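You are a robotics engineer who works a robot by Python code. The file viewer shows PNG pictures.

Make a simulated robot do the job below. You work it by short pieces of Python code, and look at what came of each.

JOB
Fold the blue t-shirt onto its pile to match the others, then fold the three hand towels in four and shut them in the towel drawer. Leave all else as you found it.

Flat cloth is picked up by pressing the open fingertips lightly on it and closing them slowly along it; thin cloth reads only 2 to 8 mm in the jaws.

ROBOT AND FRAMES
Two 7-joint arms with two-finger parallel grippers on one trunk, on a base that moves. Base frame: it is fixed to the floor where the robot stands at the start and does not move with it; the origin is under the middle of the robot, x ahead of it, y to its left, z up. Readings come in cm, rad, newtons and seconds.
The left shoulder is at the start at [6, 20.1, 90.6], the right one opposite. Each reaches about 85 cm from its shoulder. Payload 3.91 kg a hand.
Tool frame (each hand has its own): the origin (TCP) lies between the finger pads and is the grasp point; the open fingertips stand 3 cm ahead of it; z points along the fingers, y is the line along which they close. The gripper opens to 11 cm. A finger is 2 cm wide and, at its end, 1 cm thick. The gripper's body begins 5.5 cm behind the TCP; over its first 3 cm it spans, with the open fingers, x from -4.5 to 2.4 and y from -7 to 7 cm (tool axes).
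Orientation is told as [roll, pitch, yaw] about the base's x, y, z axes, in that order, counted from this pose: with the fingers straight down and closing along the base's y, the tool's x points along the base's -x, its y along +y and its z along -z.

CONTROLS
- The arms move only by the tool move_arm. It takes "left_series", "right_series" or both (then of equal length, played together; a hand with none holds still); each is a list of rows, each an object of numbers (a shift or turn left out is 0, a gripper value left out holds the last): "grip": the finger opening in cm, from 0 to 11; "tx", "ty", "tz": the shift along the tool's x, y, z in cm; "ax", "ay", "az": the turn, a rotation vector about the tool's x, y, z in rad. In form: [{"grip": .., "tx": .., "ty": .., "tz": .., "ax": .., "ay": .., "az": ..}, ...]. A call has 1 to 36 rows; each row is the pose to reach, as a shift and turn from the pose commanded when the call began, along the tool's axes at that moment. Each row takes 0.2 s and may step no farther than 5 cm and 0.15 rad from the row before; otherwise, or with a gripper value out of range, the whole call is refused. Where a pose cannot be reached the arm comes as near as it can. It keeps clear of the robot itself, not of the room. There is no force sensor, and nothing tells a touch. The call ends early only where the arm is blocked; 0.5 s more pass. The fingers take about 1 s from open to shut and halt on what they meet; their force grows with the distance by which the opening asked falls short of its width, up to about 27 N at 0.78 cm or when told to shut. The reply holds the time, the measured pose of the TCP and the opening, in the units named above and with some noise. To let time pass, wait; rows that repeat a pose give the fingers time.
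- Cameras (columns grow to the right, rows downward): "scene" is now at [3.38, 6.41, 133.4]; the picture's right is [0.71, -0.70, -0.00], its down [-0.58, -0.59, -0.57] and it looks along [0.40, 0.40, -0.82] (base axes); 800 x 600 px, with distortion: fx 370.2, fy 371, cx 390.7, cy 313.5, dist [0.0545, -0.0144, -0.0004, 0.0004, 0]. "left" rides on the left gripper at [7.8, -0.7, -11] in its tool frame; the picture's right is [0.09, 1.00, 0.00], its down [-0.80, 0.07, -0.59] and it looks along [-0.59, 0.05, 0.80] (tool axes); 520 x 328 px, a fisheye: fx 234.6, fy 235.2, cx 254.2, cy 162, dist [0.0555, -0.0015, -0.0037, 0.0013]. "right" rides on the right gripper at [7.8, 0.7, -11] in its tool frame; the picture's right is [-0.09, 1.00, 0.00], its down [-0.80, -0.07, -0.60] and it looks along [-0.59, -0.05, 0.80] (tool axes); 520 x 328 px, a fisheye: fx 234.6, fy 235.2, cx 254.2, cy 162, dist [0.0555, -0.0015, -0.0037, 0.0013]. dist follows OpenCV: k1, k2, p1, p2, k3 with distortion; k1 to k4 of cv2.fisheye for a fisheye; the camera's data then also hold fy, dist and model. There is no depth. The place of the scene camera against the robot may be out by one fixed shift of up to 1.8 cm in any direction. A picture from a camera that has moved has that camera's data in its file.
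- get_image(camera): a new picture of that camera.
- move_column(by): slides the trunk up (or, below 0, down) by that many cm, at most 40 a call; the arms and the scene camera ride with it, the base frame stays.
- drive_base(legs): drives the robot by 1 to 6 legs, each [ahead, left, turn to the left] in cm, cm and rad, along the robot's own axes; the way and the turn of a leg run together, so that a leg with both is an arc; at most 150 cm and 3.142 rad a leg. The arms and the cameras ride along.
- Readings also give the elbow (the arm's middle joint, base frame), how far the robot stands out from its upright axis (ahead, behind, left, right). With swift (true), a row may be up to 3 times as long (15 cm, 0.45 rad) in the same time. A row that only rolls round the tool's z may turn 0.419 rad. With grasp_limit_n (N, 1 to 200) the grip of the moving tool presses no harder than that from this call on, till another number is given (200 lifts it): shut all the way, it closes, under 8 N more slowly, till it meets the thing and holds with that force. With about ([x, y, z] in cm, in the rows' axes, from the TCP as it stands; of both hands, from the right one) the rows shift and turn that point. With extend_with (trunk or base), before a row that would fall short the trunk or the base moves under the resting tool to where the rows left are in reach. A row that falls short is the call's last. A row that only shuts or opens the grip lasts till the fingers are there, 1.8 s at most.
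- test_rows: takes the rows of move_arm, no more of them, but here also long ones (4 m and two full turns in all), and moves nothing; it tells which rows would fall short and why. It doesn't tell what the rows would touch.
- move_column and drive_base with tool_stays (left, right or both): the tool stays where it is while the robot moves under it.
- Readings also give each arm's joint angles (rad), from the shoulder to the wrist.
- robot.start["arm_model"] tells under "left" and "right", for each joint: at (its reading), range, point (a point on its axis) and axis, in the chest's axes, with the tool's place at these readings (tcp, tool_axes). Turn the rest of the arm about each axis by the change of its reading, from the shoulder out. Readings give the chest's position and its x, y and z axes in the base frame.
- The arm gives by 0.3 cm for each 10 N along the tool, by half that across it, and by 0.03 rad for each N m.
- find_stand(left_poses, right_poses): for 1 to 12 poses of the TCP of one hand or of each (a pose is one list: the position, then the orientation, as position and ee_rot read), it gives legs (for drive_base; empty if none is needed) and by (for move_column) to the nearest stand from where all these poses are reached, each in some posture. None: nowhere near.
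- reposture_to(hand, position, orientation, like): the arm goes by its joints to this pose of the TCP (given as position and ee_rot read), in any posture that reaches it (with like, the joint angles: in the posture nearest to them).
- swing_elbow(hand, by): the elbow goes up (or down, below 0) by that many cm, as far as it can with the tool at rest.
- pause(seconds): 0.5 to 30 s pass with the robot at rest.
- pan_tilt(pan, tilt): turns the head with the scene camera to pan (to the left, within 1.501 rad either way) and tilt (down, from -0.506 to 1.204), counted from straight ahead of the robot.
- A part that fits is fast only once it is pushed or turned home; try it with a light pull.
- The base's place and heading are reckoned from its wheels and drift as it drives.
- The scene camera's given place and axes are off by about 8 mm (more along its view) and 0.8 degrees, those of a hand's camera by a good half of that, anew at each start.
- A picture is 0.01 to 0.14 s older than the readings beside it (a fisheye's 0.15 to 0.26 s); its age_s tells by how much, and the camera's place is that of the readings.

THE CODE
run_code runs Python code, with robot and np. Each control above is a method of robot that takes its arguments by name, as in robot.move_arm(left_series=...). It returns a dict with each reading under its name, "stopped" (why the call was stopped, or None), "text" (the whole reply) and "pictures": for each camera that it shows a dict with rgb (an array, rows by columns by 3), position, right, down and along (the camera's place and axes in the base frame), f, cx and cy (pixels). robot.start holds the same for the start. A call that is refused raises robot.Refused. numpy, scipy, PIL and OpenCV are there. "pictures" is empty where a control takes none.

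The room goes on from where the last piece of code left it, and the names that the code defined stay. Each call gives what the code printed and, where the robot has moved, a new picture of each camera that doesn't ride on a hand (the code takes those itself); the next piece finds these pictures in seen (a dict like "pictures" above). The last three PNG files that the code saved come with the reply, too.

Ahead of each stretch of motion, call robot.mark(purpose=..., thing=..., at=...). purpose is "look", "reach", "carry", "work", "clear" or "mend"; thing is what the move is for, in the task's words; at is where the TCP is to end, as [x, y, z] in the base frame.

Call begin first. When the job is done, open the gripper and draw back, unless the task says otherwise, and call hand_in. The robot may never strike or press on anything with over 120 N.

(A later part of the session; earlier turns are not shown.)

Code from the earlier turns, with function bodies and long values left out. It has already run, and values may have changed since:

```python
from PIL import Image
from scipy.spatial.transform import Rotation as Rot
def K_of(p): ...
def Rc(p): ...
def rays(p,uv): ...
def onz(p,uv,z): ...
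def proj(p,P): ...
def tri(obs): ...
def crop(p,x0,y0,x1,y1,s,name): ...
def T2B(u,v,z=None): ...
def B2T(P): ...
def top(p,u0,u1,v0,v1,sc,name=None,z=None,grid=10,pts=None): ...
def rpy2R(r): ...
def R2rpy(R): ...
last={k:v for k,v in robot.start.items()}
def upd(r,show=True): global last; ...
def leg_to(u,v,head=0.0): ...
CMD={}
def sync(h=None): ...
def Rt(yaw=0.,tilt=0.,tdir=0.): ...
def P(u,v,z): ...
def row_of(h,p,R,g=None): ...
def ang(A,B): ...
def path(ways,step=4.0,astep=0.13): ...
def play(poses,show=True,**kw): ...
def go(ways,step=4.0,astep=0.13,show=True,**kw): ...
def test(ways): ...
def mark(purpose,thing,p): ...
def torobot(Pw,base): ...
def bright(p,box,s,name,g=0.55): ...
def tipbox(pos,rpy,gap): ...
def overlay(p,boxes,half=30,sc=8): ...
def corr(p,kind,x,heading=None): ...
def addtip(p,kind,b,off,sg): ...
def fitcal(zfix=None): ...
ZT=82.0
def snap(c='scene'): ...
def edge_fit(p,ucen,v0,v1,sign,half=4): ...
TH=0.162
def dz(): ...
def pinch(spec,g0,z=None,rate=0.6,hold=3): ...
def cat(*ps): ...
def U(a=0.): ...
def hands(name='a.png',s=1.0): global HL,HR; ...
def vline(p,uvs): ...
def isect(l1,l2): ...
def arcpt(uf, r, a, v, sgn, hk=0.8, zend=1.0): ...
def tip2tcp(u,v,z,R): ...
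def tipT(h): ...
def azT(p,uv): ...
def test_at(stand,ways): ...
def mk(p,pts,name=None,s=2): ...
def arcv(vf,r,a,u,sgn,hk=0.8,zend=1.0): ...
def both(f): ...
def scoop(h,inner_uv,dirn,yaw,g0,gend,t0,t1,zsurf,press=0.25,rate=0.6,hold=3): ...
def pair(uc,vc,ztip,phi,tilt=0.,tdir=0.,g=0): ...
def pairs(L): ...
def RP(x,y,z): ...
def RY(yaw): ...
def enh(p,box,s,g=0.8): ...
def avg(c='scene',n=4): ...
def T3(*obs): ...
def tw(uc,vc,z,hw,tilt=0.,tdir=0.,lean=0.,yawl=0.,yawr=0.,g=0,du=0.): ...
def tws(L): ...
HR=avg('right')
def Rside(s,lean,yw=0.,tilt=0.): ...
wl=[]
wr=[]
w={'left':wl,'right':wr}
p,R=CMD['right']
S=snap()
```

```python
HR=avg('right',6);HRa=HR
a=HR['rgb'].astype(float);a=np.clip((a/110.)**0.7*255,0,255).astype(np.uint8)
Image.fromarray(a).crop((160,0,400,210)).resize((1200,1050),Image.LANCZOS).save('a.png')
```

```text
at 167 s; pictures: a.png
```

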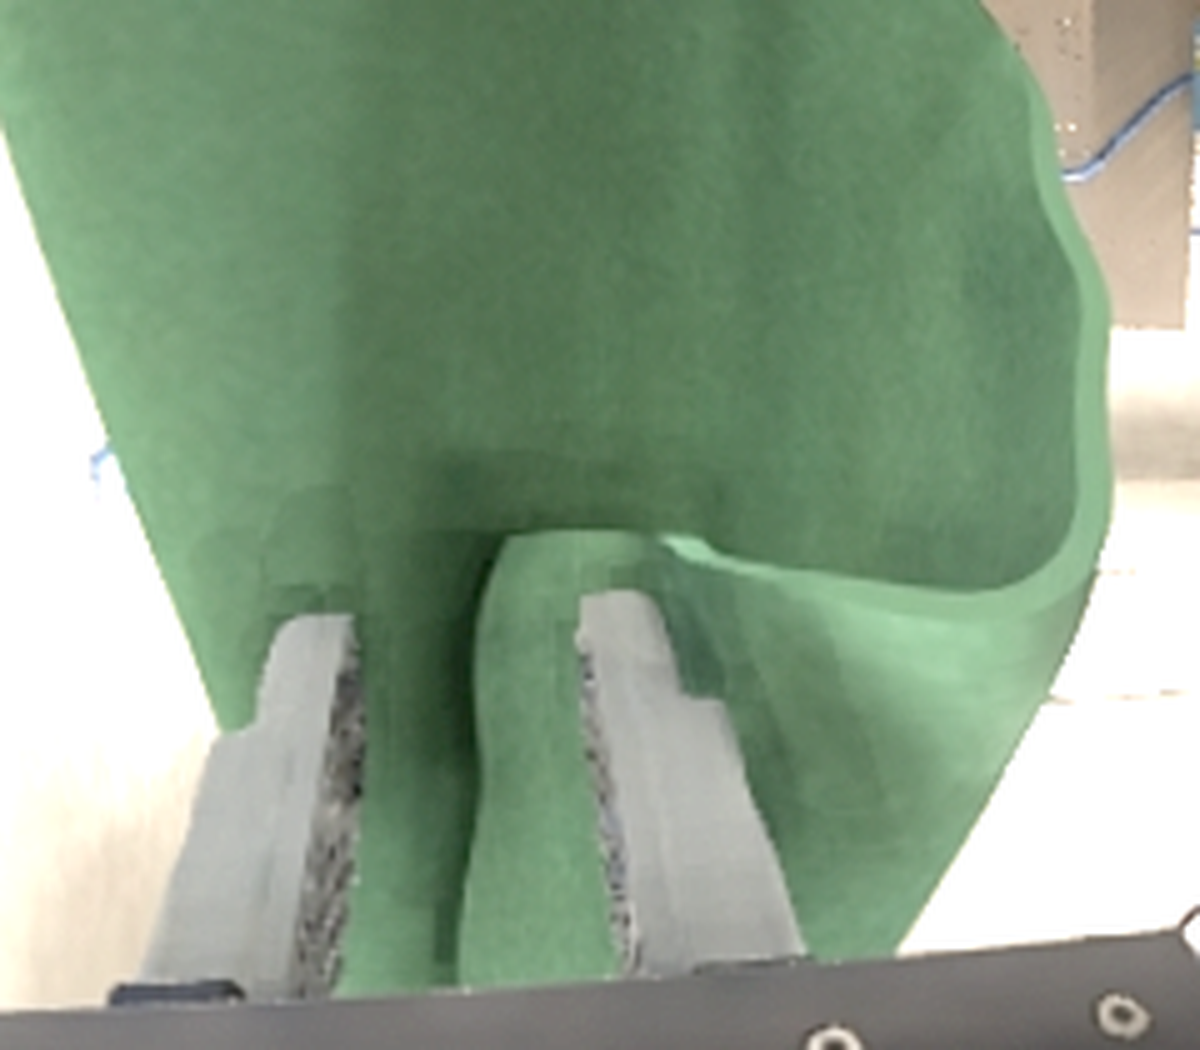

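```python
Rl=Rside(1,0,yw=-1.1,tilt=0.3);Rr=CMD['right'][1]
w={'left':[(tip2tcp(20,74,141,Rl),Rl,0)],'right':[(tip2tcp(20,59,116.5,Rr),Rr,5)]}
go(w,step=1.5,astep=0.09)
robot.pause(seconds=1.0)
hands('a.png');S=snap();enh(S,(180,60,420,400),3,0.6).save('b.png')
```

```text
t 171.0 stopped None base [8.15, 57.2, 0.173] chest z 114.06
  left T [ 19.2  74.  143.9] rot [ 0.14  0.27 -2.49] gap 0.67 q [-0.21  0.27  0.6   0.93 -0.66  1.93 -2.2 ]
  right T [ 20.   56.1 117. ] rot [-0.03 -1.45  1.76] gap 5.0 q [ 0.35  0.55  0.44  1.92  1.1   1.04 -2.3 ]
at 173 s; pictures: scene, a.png, b.png
```

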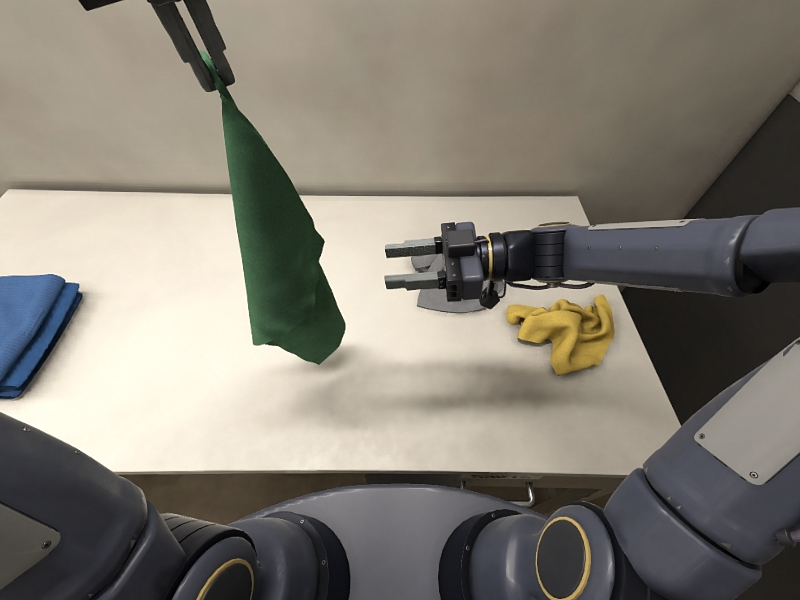

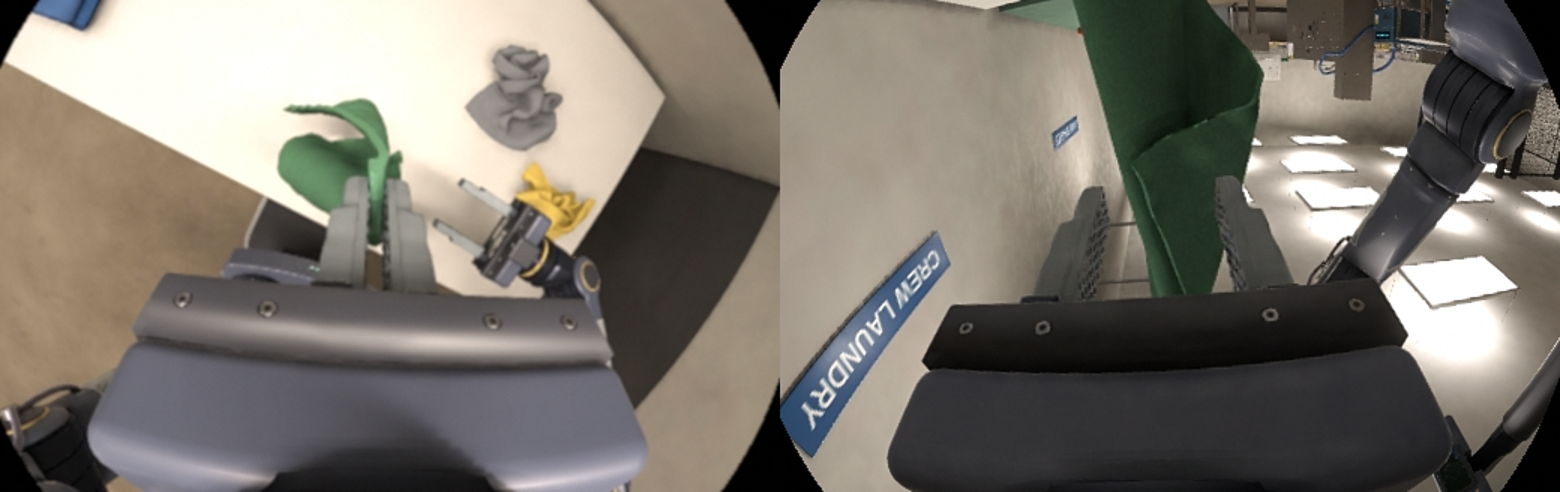

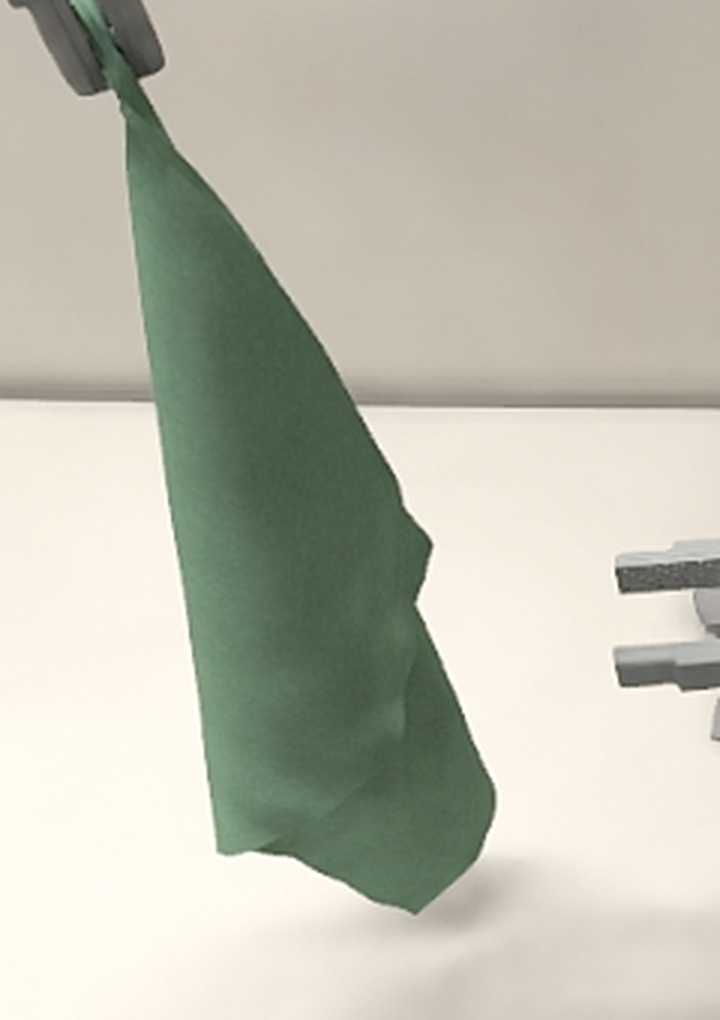

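```python
def dark(p,box,s,name,top=130.):
    a=np.clip((p['rgb'].astype(float)/top)**0.7*255,0,255).astype(np.uint8)
    Image.fromarray(a).crop(box).resize((int((box[2]-box[0])*s),int((box[3]-box[1])*s)),Image.LANCZOS).save(name)
S=avg();HR=avg('right');HL=avg('left')
dark(HR,(190,20,340,200),6,'a.png');dark(S,(260,190,360,340),7,'b.png');dark(HL,(170,50,290,170),7,'c.png',200)
B_=T3((S,(324,241.7)),(HR,(234.5,108.5)));print(proj(HL,[P(*B_)]))
```

```text
[ 22.6  68.2 117.9] [0.59, 0.59]
[[268.99798944  98.90954195]]
at 176 s; pictures: a.png, b.png, c.png
```

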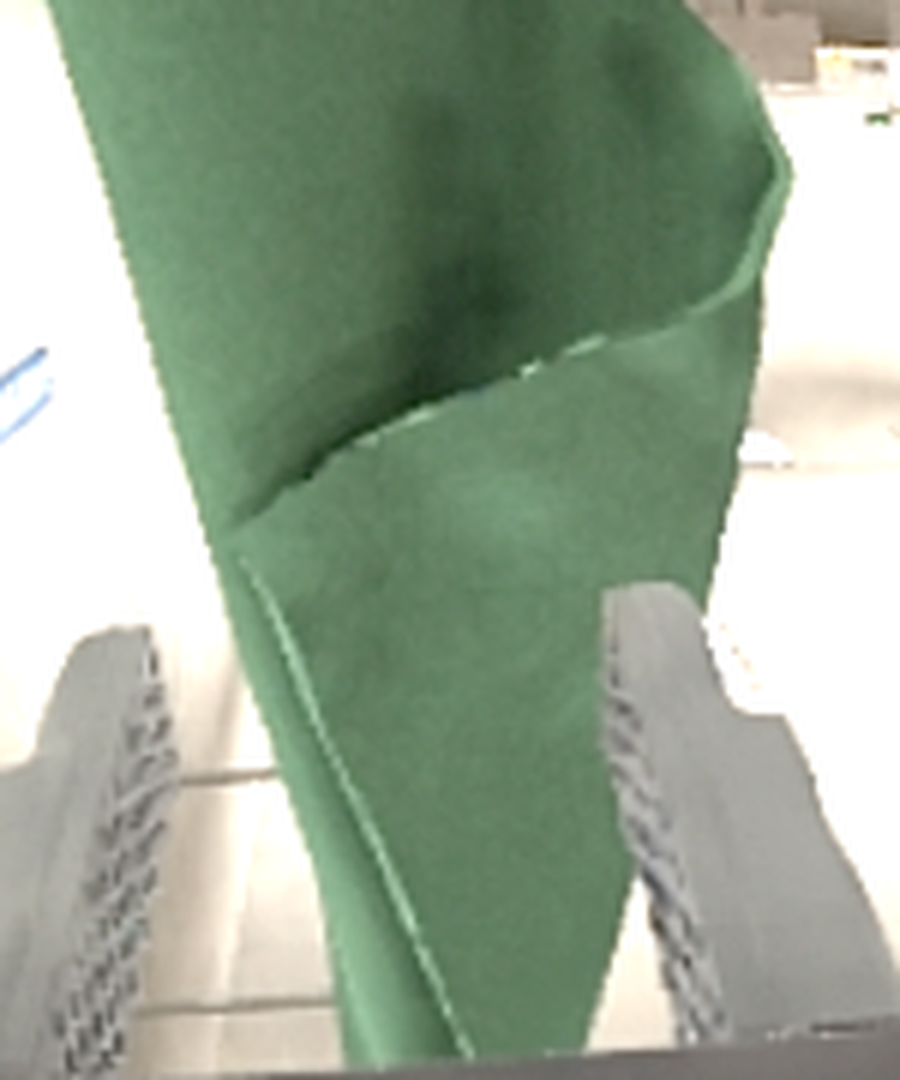

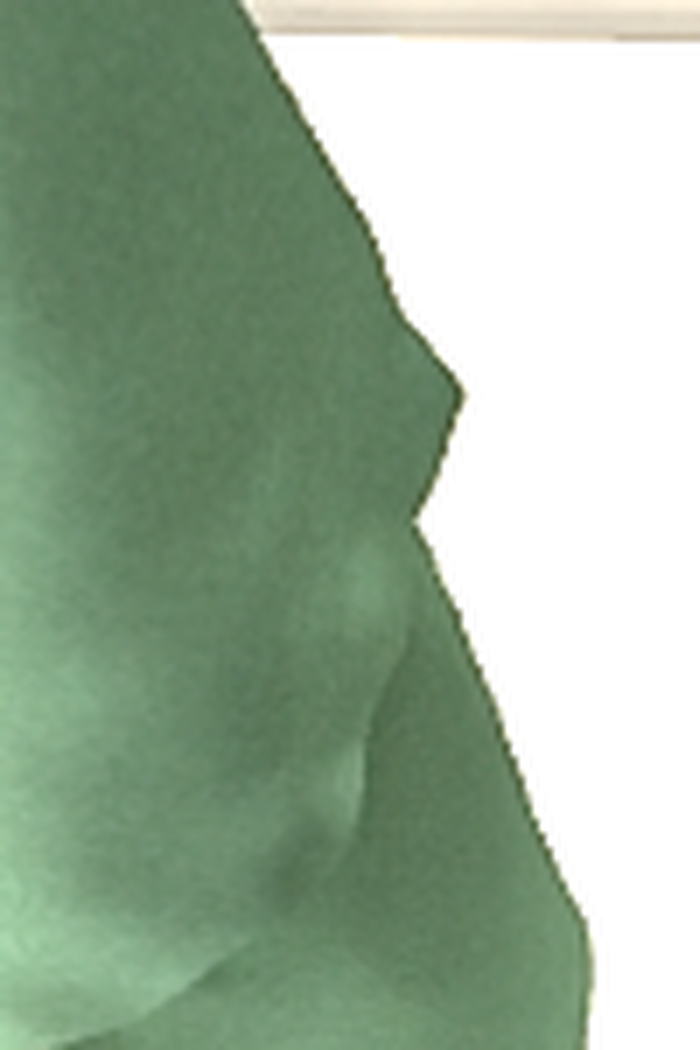

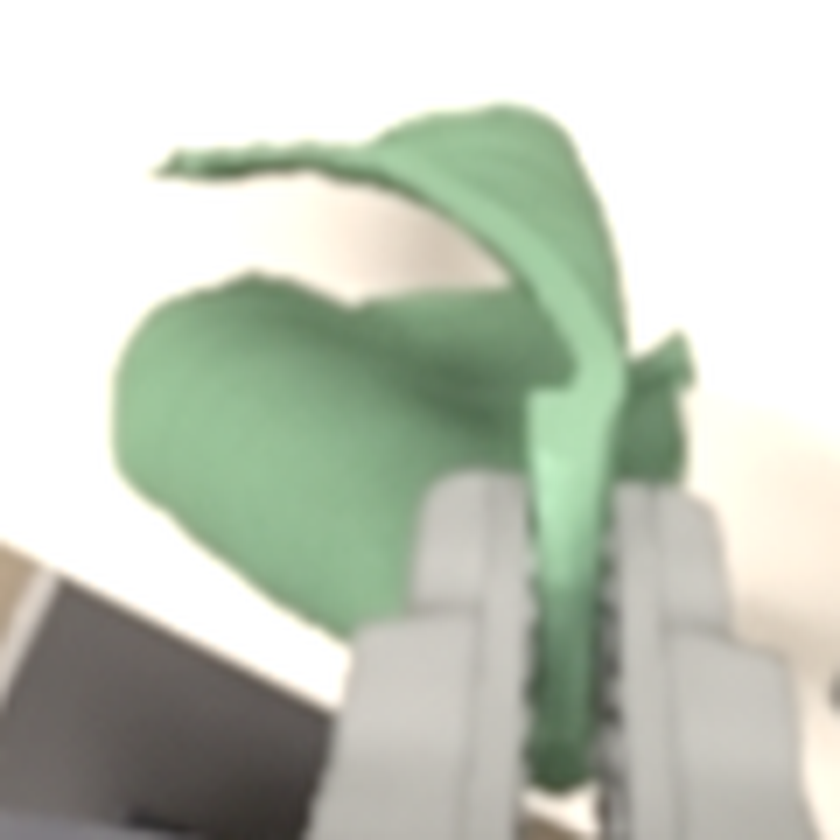

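```python
upd(robot.pause(seconds=3),False)
S=snap();HR=snap('right');HL=snap('left');S_=snap()
print(np.abs(S['rgb'].astype(int)-S_['rgb']).max(2)[190:360,240:360].__gt__(40).sum())
dark(HR,(190,20,340,200),6,'a.png');dark(S,(260,190,360,340),7,'b.png');dark(HL,(170,50,290,170),7,'c.png',200)
```

```text
125
at 179 s; pictures: scene, a.png, b.png, c.png
```

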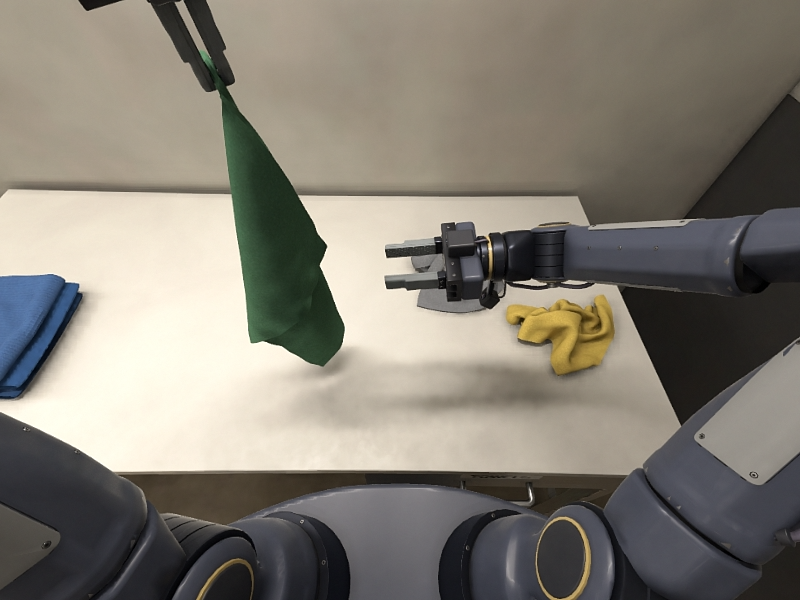

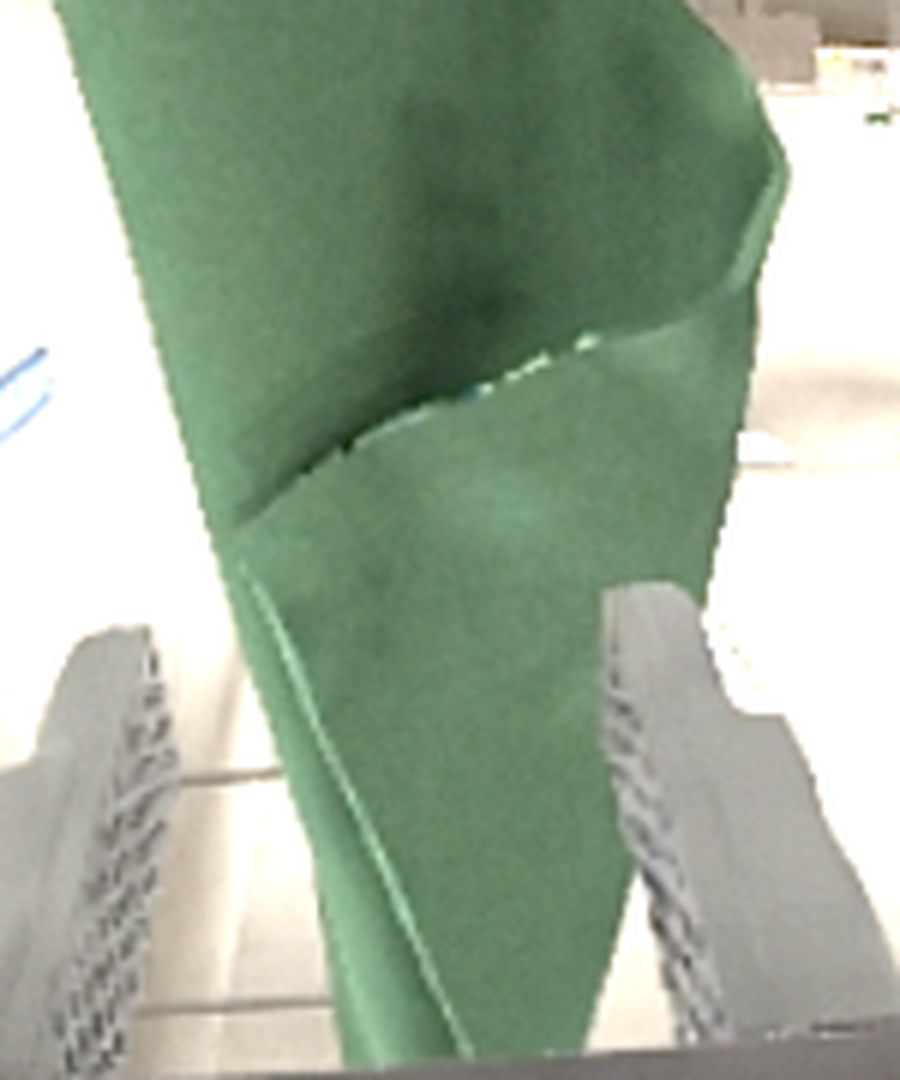

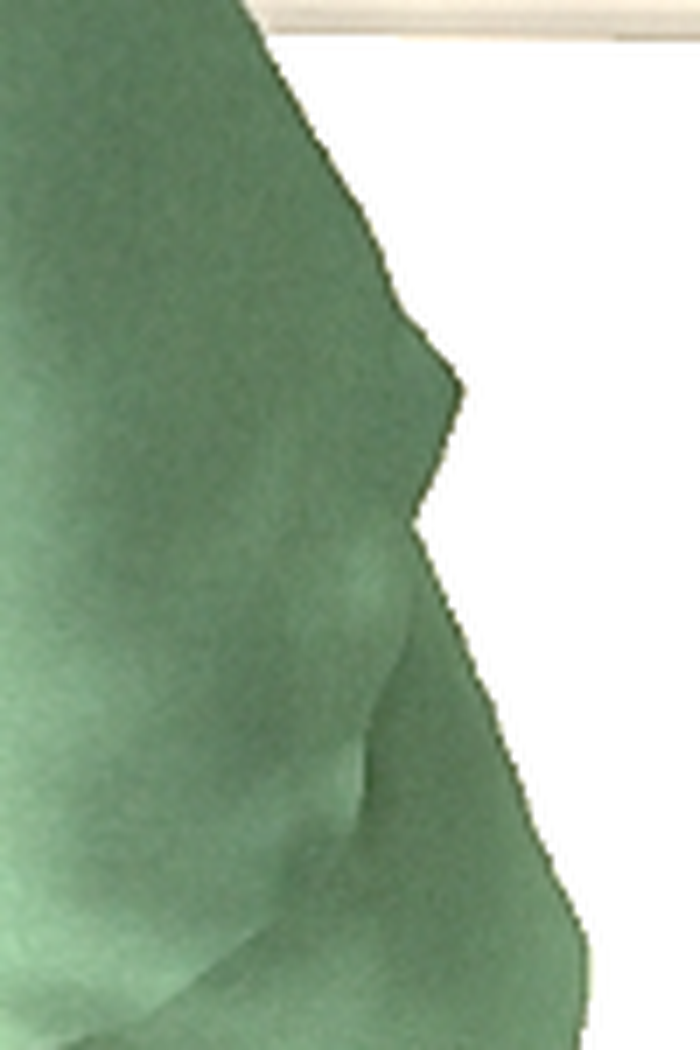

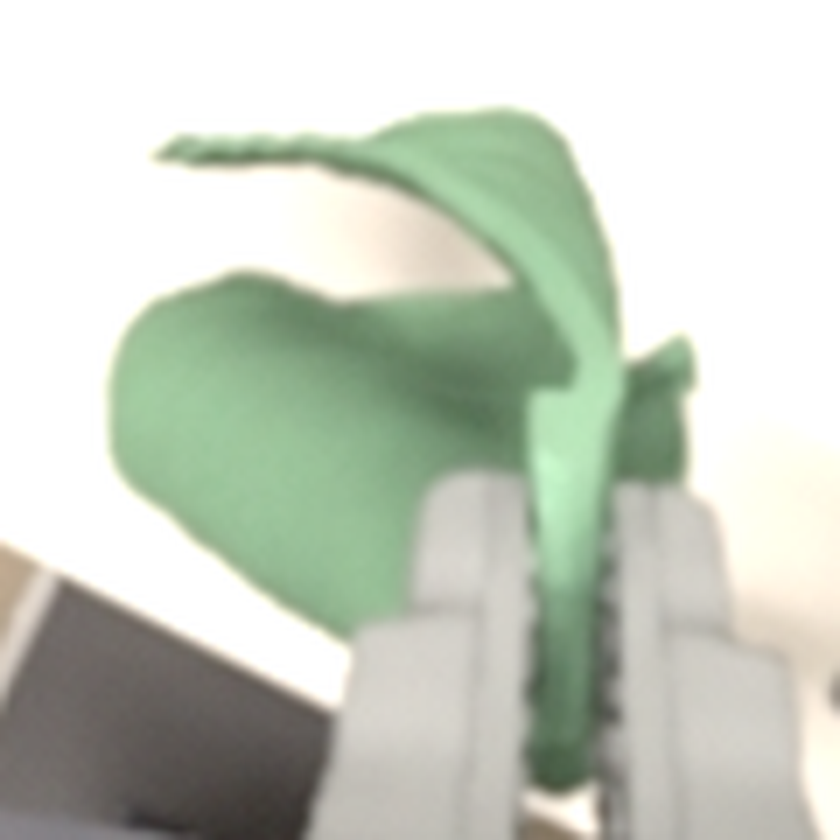

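```python
B_=T3((S,(326.2,245.6)),(HR,(228.5,110)));print(proj(HL,[P(*B_)]))
def curve3(p,uvs,q,poly):
    """points uvs in picture p matched to the polyline poly in picture q"""
    poly=np.array(poly,float);dense=np.vstack([np.linspace(a,b,40) for a,b in zip(poly[:-1],poly[1:])])
    for uv in uvs:
        d=rays(p,uv)[0];ts=np.arange(3,120,0.05);Xs=p['position']+ts[:,None]*d;pr=proj(q,Xs)
        D=np.linalg.norm(pr[:,None]-dense[None],axis=2).min(1);i=D.argmin();print(uv,B2T(Xs[i]).round(1),D[i].round(1))
curve3(HR,[(245,96),(265,87),(290,77),(313,67),(321,48)],S,[(326.2,245.6),(319,264),(318,281),(312,294),(310,309),(296,324),(284,332)])
print('AB');curve3(HR,[(235,122),(245,142),(258,170)],S,[(326.2,245.6),(317,235),(312,220),(297,195)])
print('back fold');curve3(HR,[(226,110),(215,70),(232,130)],S,[(319,264),(330,290),(344,324)])
print(T3((S,(324,365)),(HL,(221,94))))
```

```text
[ 22.9  67.8 117.5] [0.1, 0.1]
[[271.06247202  98.52022449]]
(245, 96) [ 21.   68.6 116.3] 0.2
(265, 87) [ 18.8  68.8 115.6] 0.1
(290, 77) [ 16.1  69.5 114.8] 0.1
(313, 67) [ 13.4  70.1 113.9] 0.1
(321, 48) [ 11.7  73.  112. ] 0.2
AB
(235, 122) [ 22.3  67.9 118.9] 0.1
(245, 142) [ 21.5  68.4 121.6] 0.2
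(258, 170) [ 20.3  68.5 125.4] 0.2
back fold
(226, 110) [ 23.1  68.  117.5] 19.4
(215, 70) [ 23.9  69.5 113.4] 3.6
(232, 130) [ 22.6  67.1 119.4] 27.8
[17.8 72.7 88.6] [0.97, 0.97]
[17.77536806 72.69721572 88.6       ]
at 179 s; pictures: none, as the robot has not moved
```

```python
def Rdir(az,el,cam_up=False):
    """fingers point along table azimuth az and elevation el; jaws close horizontally; camera below (or above)"""
    z=np.cos(el)*U(az)+np.sin(el)*np.array([0,0,1.]);x=np.sin(el)*U(az)-np.cos(el)*np.array([0,0,1.])
    if cam_up:x=-x
    return np.c_[x,np.cross(z,x),z]
Rl=Rside(1,0,yw=-1.6,tilt=0.25);Rr=Rdir(np.radians(135),0.15)
w={'left':[(tip2tcp(18,70,141,Rside(1,0,yw=-1.3,tilt=0.28)),Rside(1,0,yw=-1.3,tilt=0.28),0),(tip2tcp(15,65,141,Rl),Rl,0)],'right':[(tip2tcp(21,54,116.5,Rdir(1.95,0.03)),Rdir(1.95,0.03),3.2),(tip2tcp(20.5,52.5,117,Rr),Rr,3.2)]}
print(test(w));go(w,step=0.8,astep=0.06)
upd(robot.pause(seconds=2),False)
S=snap();HR=snap('right');HL=snap('left')
dark(HR,(170,10,350,200),5.5,'a.png');dark(S,(300,200,480,380),6,'b.png');dark(HL,(170,50,330,190),6,'c.png',200)
```

```text
every row is in reach
t 182.5 stopped None base [8.15, 57.2, 0.173] chest z 114.02
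  left T [ 14.2  65.1 144. ] rot [-0.01  0.25 -3.01] gap 0.66 q [-0.48  0.33  0.57  0.95 -0.63  2.01 -2.43]
  right T [ 22.5  50.4 116.6] rot [-3.13 -1.42 -0.63] gap 3.2 q [ 0.28  1.04  0.46  1.19  0.7   1.96 -2.  ]
at 185 s; pictures: scene, a.png, b.png, c.png
```

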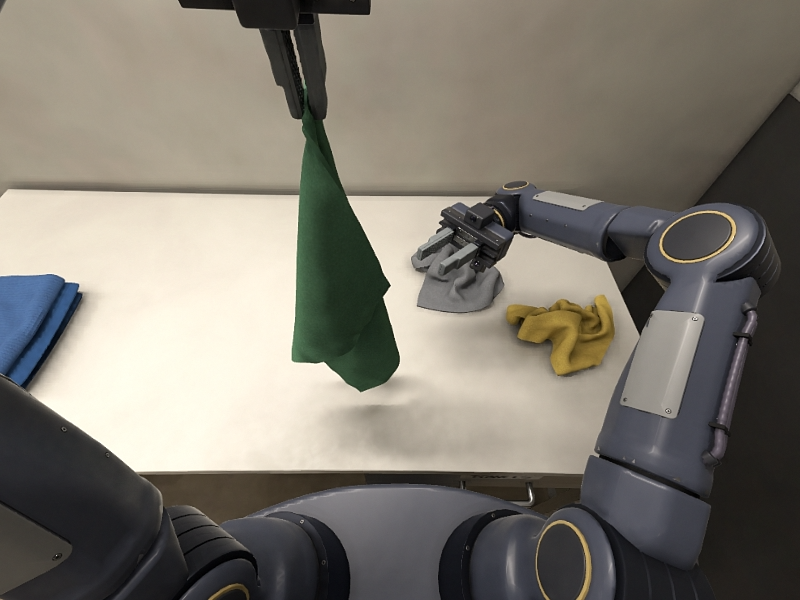

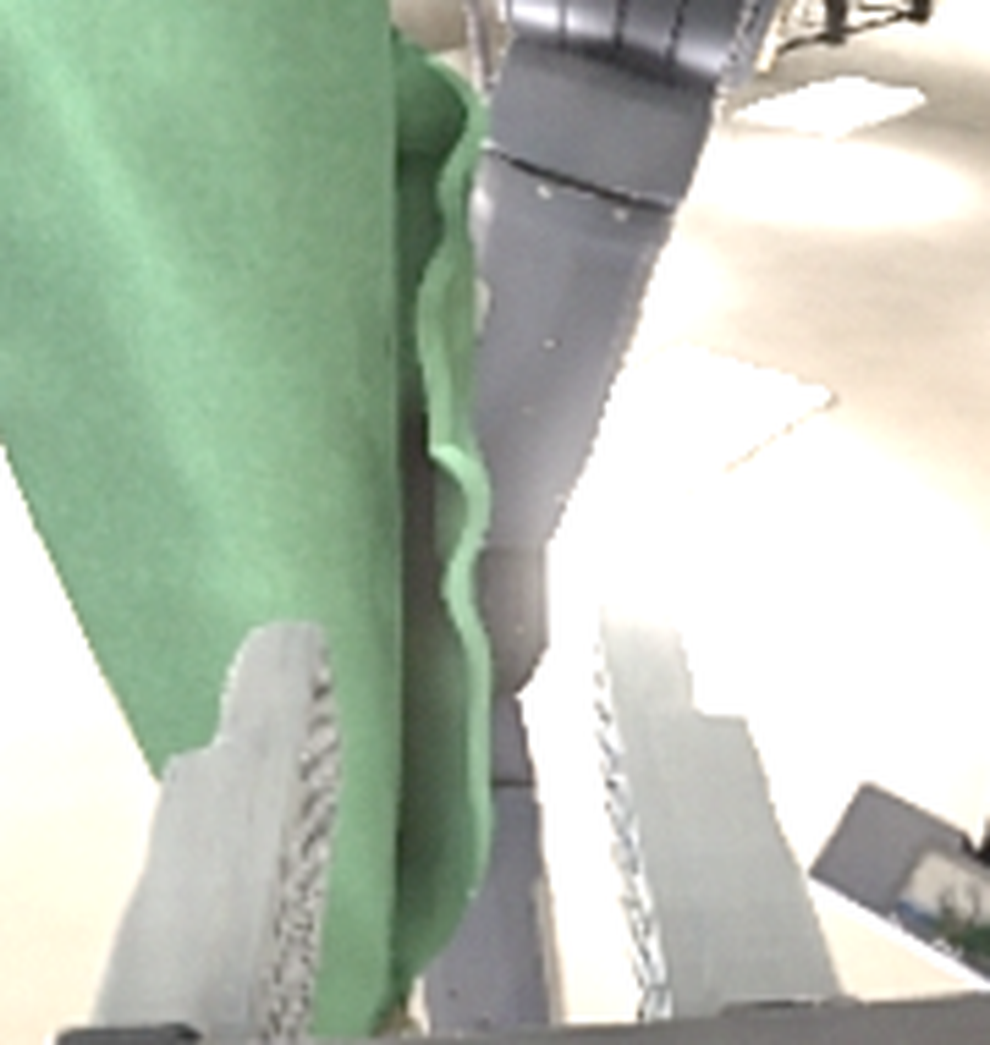

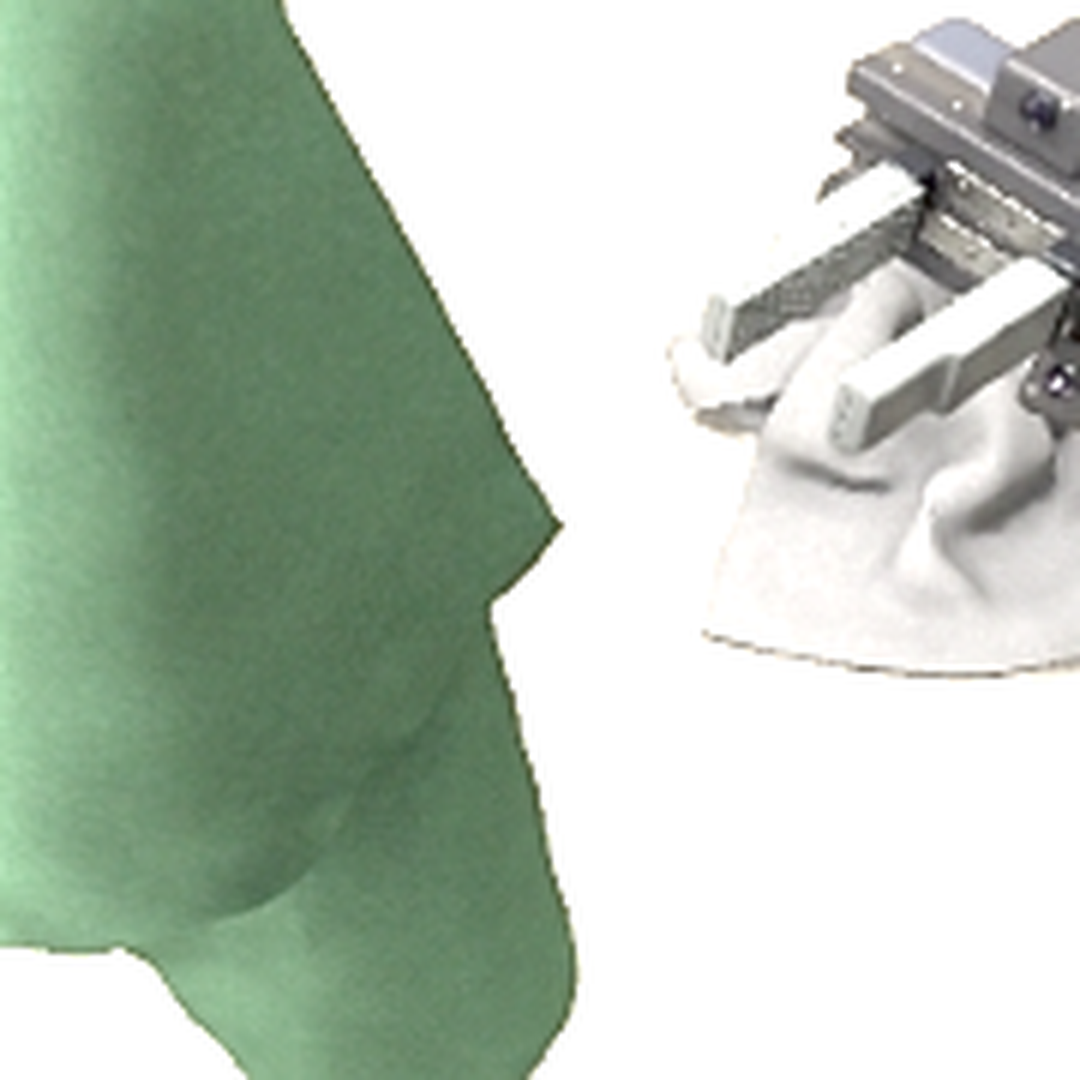

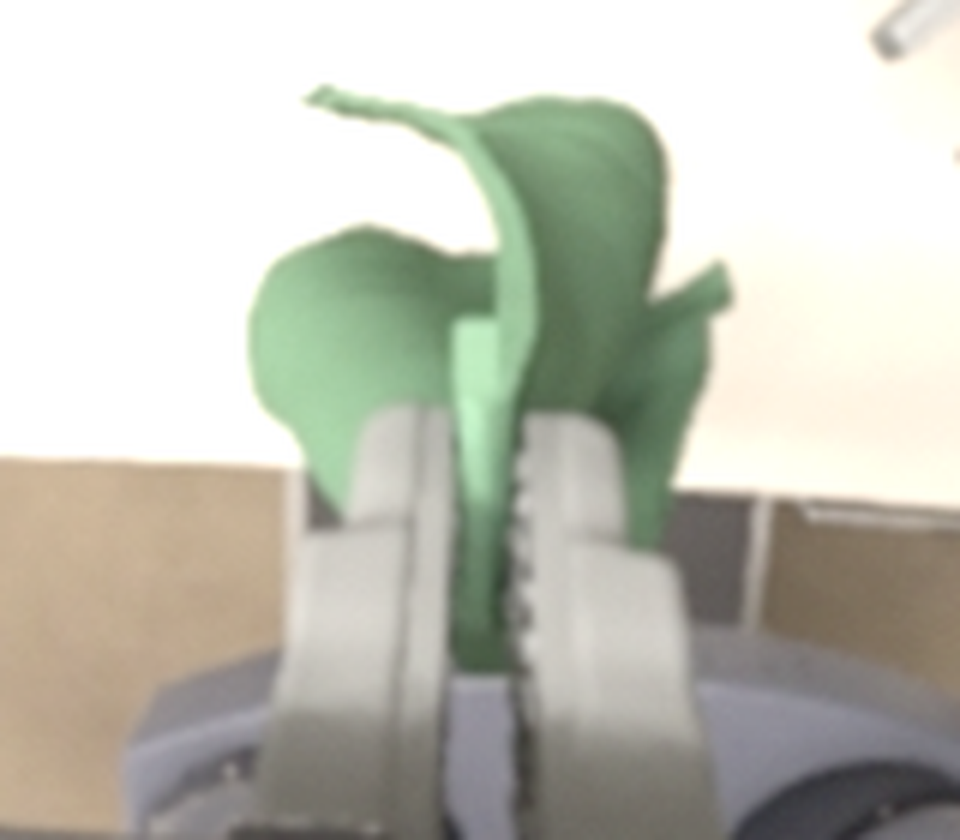

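```python
def intool(h,Pt):
    p,R=CMD[h];return (R.T@(P(*Pt)-p)).round(2)
B_=T3((S,(393.3,287.3)),(HR,(249.5,92)),(HL,(290.5,95)));print(intool('right',B_))
B_=T3((S,(393.3,287.3)),(HR,(249.5,92)));print(intool('right',B_))
p,R=CMD['right']
for uv in [(256,101),(253,117),(257,135),(247,66),(242,100),(242.5,130),(242,70)]:
    d=R.T@rays(HR,uv)[0];o=R.T@(HR['position']-p)
    print(uv,[ (o+d*(z-o[2])/d[2]).round(1).tolist() for z in (10,13)])
```

```text
[ 15.3  58.2 117.7] [0.44, 0.26, 0.36]
[ 0.5  -0.33 10.75]
[ 15.5  57.9 117.4] [0.27, 0.27]
[ 0.67 -0.29 10.28]
(256, 101) [[-0.4, 0.1, 10.0], [-1.6, -0.0, 13.0]]
(253, 117) [[-2.1, -0.4, 10.0], [-3.5, -0.5, 13.0]]
(257, 135) [[-4.1, -0.2, 10.0], [-5.8, -0.3, 13.0]]
(247, 66) [[3.0, -0.5, 10.0], [2.4, -0.6, 13.0]]
(242, 100) [[-0.2, -1.3, 10.0], [-1.3, -1.5, 13.0]]
(242.5, 130) [[-3.4, -1.6, 10.0], [-5.0, -1.9, 13.0]]
(242, 70) [[2.7, -0.9, 10.0], [2.0, -1.2, 13.0]]
at 185 s; pictures: none, as the robot has not moved
```

```python
mark('reach','the green hand towel, second corner',P(15,58,117.5))
go({'right':[(p+R@np.array([-0.3,0.65,5.5]),R,3.2),(p+R@np.array([-0.5,0.65,10.5]),R,3.2)]},step=[2,1.0])
S=snap();HR=snap('right')
dark(HR,(170,10,350,200),5.5,'a.png');dark(S,(300,200,480,380),6,'b.png')
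```

```text
t 187.4 stopped None base [8.15, 57.2, 0.173] chest z 114.09
  left T [ 14.2  65.1 144. ] rot [-0.01  0.25 -3.01] gap 0.66 q [-0.48  0.33  0.57  0.95 -0.63  2.01 -2.43]
  right T [ 14.9  57.2 118.9] rot [-3.13 -1.42 -0.63] gap 3.2 q [ 0.28  0.93  0.6   1.55  0.72  1.66 -2.06]
at 188 s; pictures: scene, a.png, b.png
```

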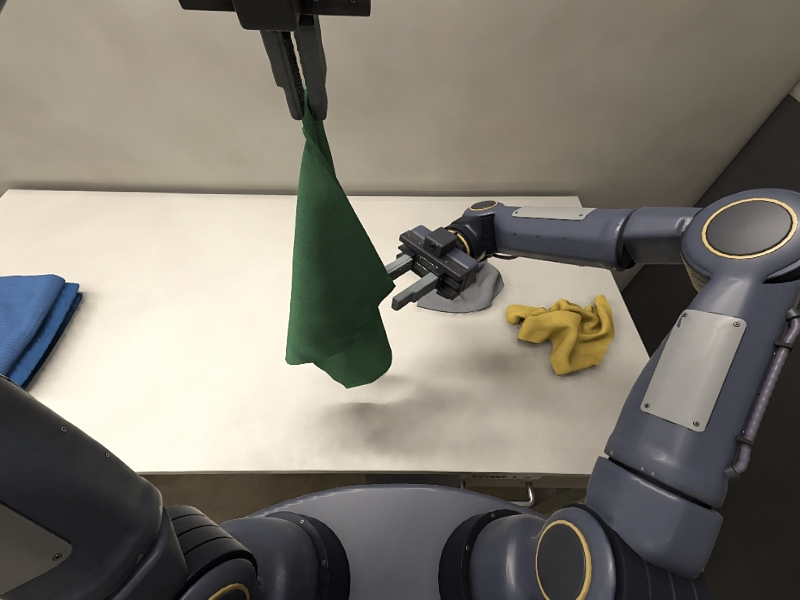

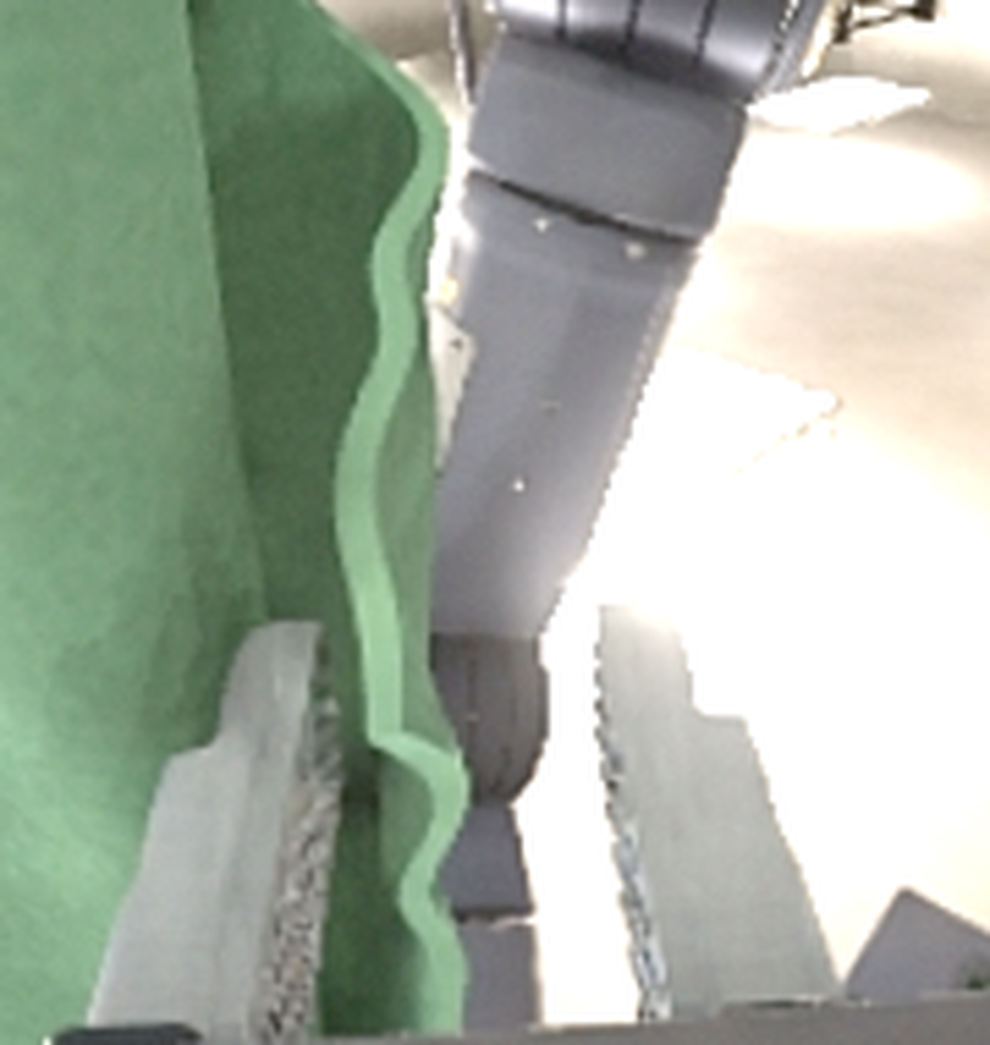

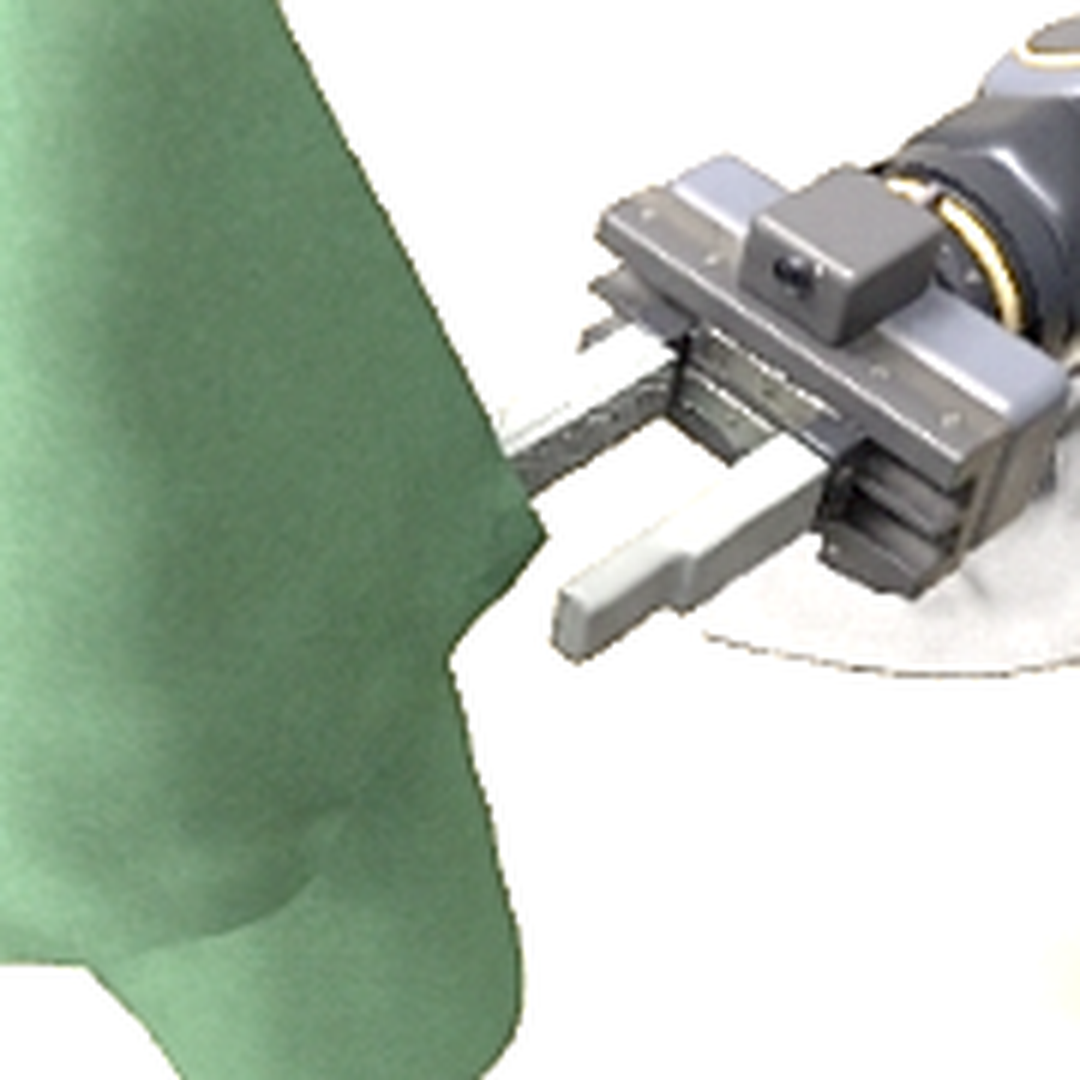

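```python
p,R=CMD['right']
play({'right':[(p+R@np.array([0,-0.2*min(k,6),0.7*min(1,k/2)]),R,max(0,3.2-0.6*k)) for k in range(1,9)]},show=False);print(last['right_finger_gap'])
print(tipT('left'),tipT('right'))
mark('work','spread the green hand towel',P(16,68,137))
wl=[];wr=[]
for f in (0.25,0.5,0.75,1.0):
    a=1.33*(1-f);A=np.array([15+1*f,65+24*f,141-6*f]);Rl=Rside(1,0.05*f,yw=-1.6*(1-f)**1.5,tilt=0.25-0.1*f);Rr=Rside(-1,0.2+(1-f)*1.52,yw=0.78*(1-f)**2,tilt=0.15*f)
    d=23.3+1.2*f
    wl.append((tip2tcp(*A,Rl),Rl,0));wr.append((tip2tcp(A[0]-2.5*(1-f),A[1]-d*np.cos(a),A[2]-d*np.sin(a),Rr),Rr,0))
w={'left':wl,'right':wr};print(test(w))
go(w,step=3.5)
hands('a.png');S=snap()
```

```text
0.33
[ 15.  65. 141.] [ 13.11107566  60.66674179 119.16809262]
every row is in reach
t 196.4 stopped None base [8.15, 57.21, 0.173] chest z 114.13
  left T [ 15.4  89.2 138. ] rot [ 0.15 -0.05 -1.41] gap 0.67 q [-0.    0.04  0.14  1.14 -0.33  1.83 -1.58]
  right T [ 15.6  64.  138. ] rot [-0.16 -0.2   1.76] gap 0.32 q [-0.59  0.51  0.52  0.99 -0.46  1.74 -0.61]
at 198 s; pictures: scene, a.png
```

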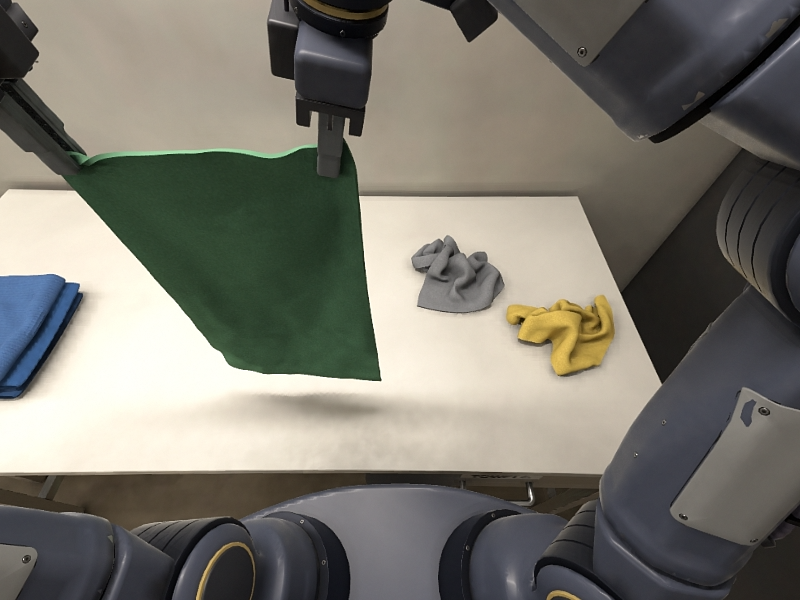

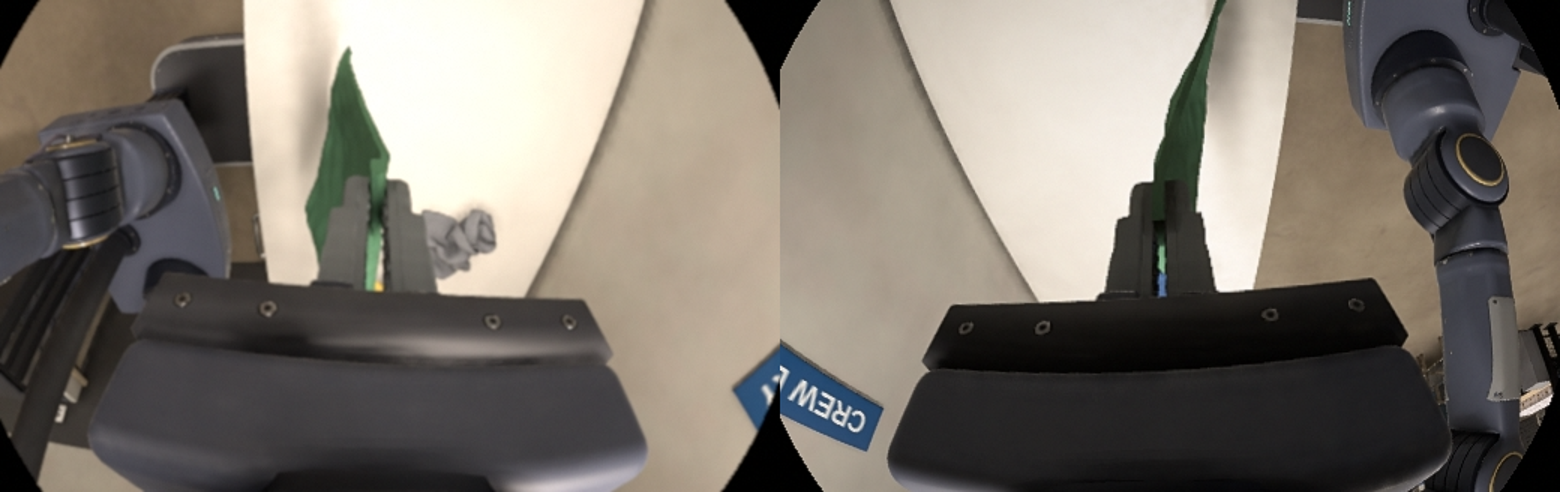

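```python
def onu(p,uv,u):
    d=rays(p,uv);o=np.array(p['position']);t=(u-B2T(o)[0])/(d@U());return B2T(o+d*t[:,None]).round(1)
S=snap();HL=snap('left');HR=snap('right')
enh(S,(40,120,400,400),3).save('a.png')
for u in (13,16): print(onu(S,[(381,380),(228,365),(222,352),(300,374),(345,141),(63,176)],u))
T3((S,(222,352)),(HL,(232.7,31)));T3((S,(381,380)),(HL,(205,140)))
```

```text
[[ 13.   60.   92.6]
 [ 13.   86.5  98.6]
 [ 13.   85.8 103.2]
 [ 13.   74.8  95.1]
 [ 13.   62.2 139.4]
 [ 13.   87.9 135.6]]
[[ 16.   60.2  86.2]
 [ 16.   89.3  92.8]
 [ 16.   88.6  97.9]
 [ 16.   76.4  88.9]
 [ 16.   62.6 137.7]
 [ 16.   90.9 133.5]]
[17.3 89.8 95.5] [0.03, 0.03]
[11.6 60.3 94.6] [0.55, 0.55]
at 200 s; pictures: a.png
```

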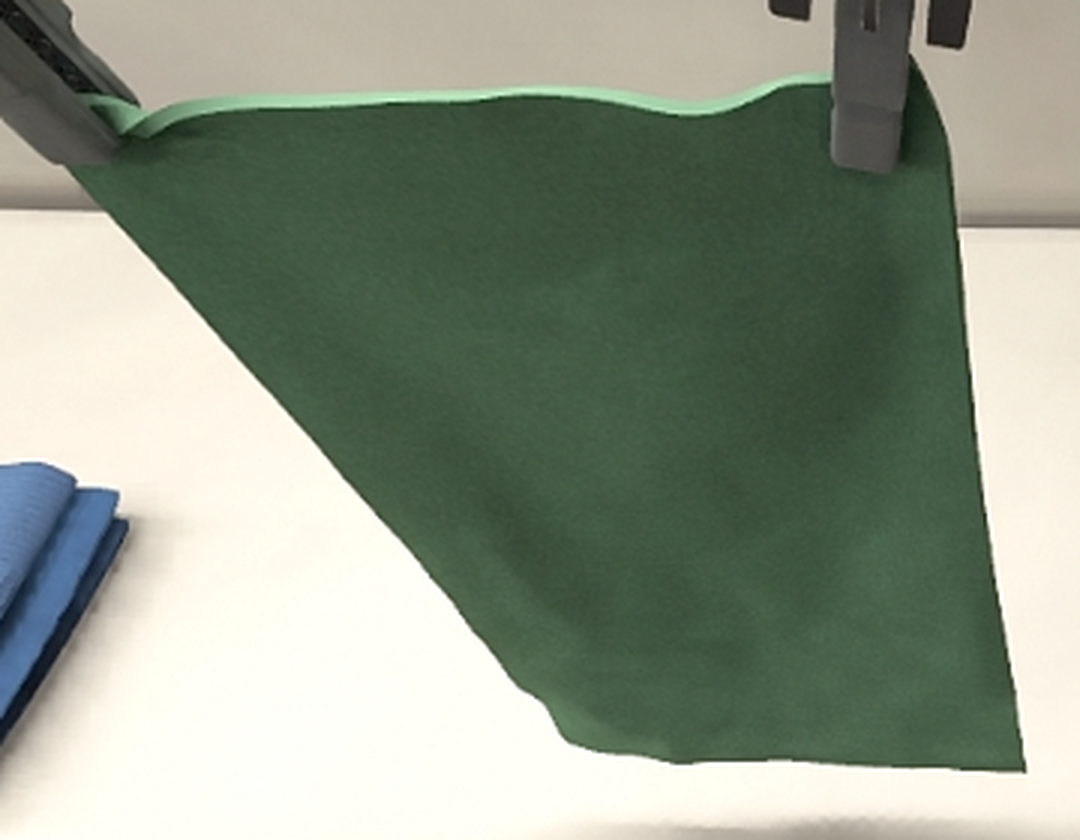

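```python
vc=76;hw=12.5
L=[((10,vc,127,hw),dict(lean=0.12,tilt=0.1)),((9,vc,123.5,hw),dict(lean=0.12,tilt=0.1)),((15,vc,119,hw),dict(lean=0.12,tilt=0.1)),((26,vc,112,hw),dict(lean=0.1,tilt=0.15)),((35,vc,105,hw),dict(lean=0.1,tilt=0.25)),((40,vc,100,hw),dict(lean=0.1,tilt=0.3))]
w=tws(L);print(test(w))
mark('work','lay the green hand towel flat',w['left'][-1][0])
go(w,step=[2.5,1.5,2,2.5,2.5,2])
hands('a.png');S=snap();top(S,0,50,50,105,16,'b.png',grid=5,z=ZT+.4)
```

```text
every row is in reach
t 206.0 stopped None base [8.15, 57.2, 0.173] chest z 114.22
  left T [ 39.1  88.9 102.8] rot [ 0.3  -0.1  -1.44] gap 0.67 q [ 0.18  0.74  0.    1.25 -0.24  0.83 -1.69]
  right T [ 39.1  63.3 103. ] rot [-0.3  -0.1   1.76] gap 0.32 q [-0.32  1.07  0.26  1.07 -0.72  0.96 -0.78]
at 206 s; pictures: scene, a.png, b.png
```

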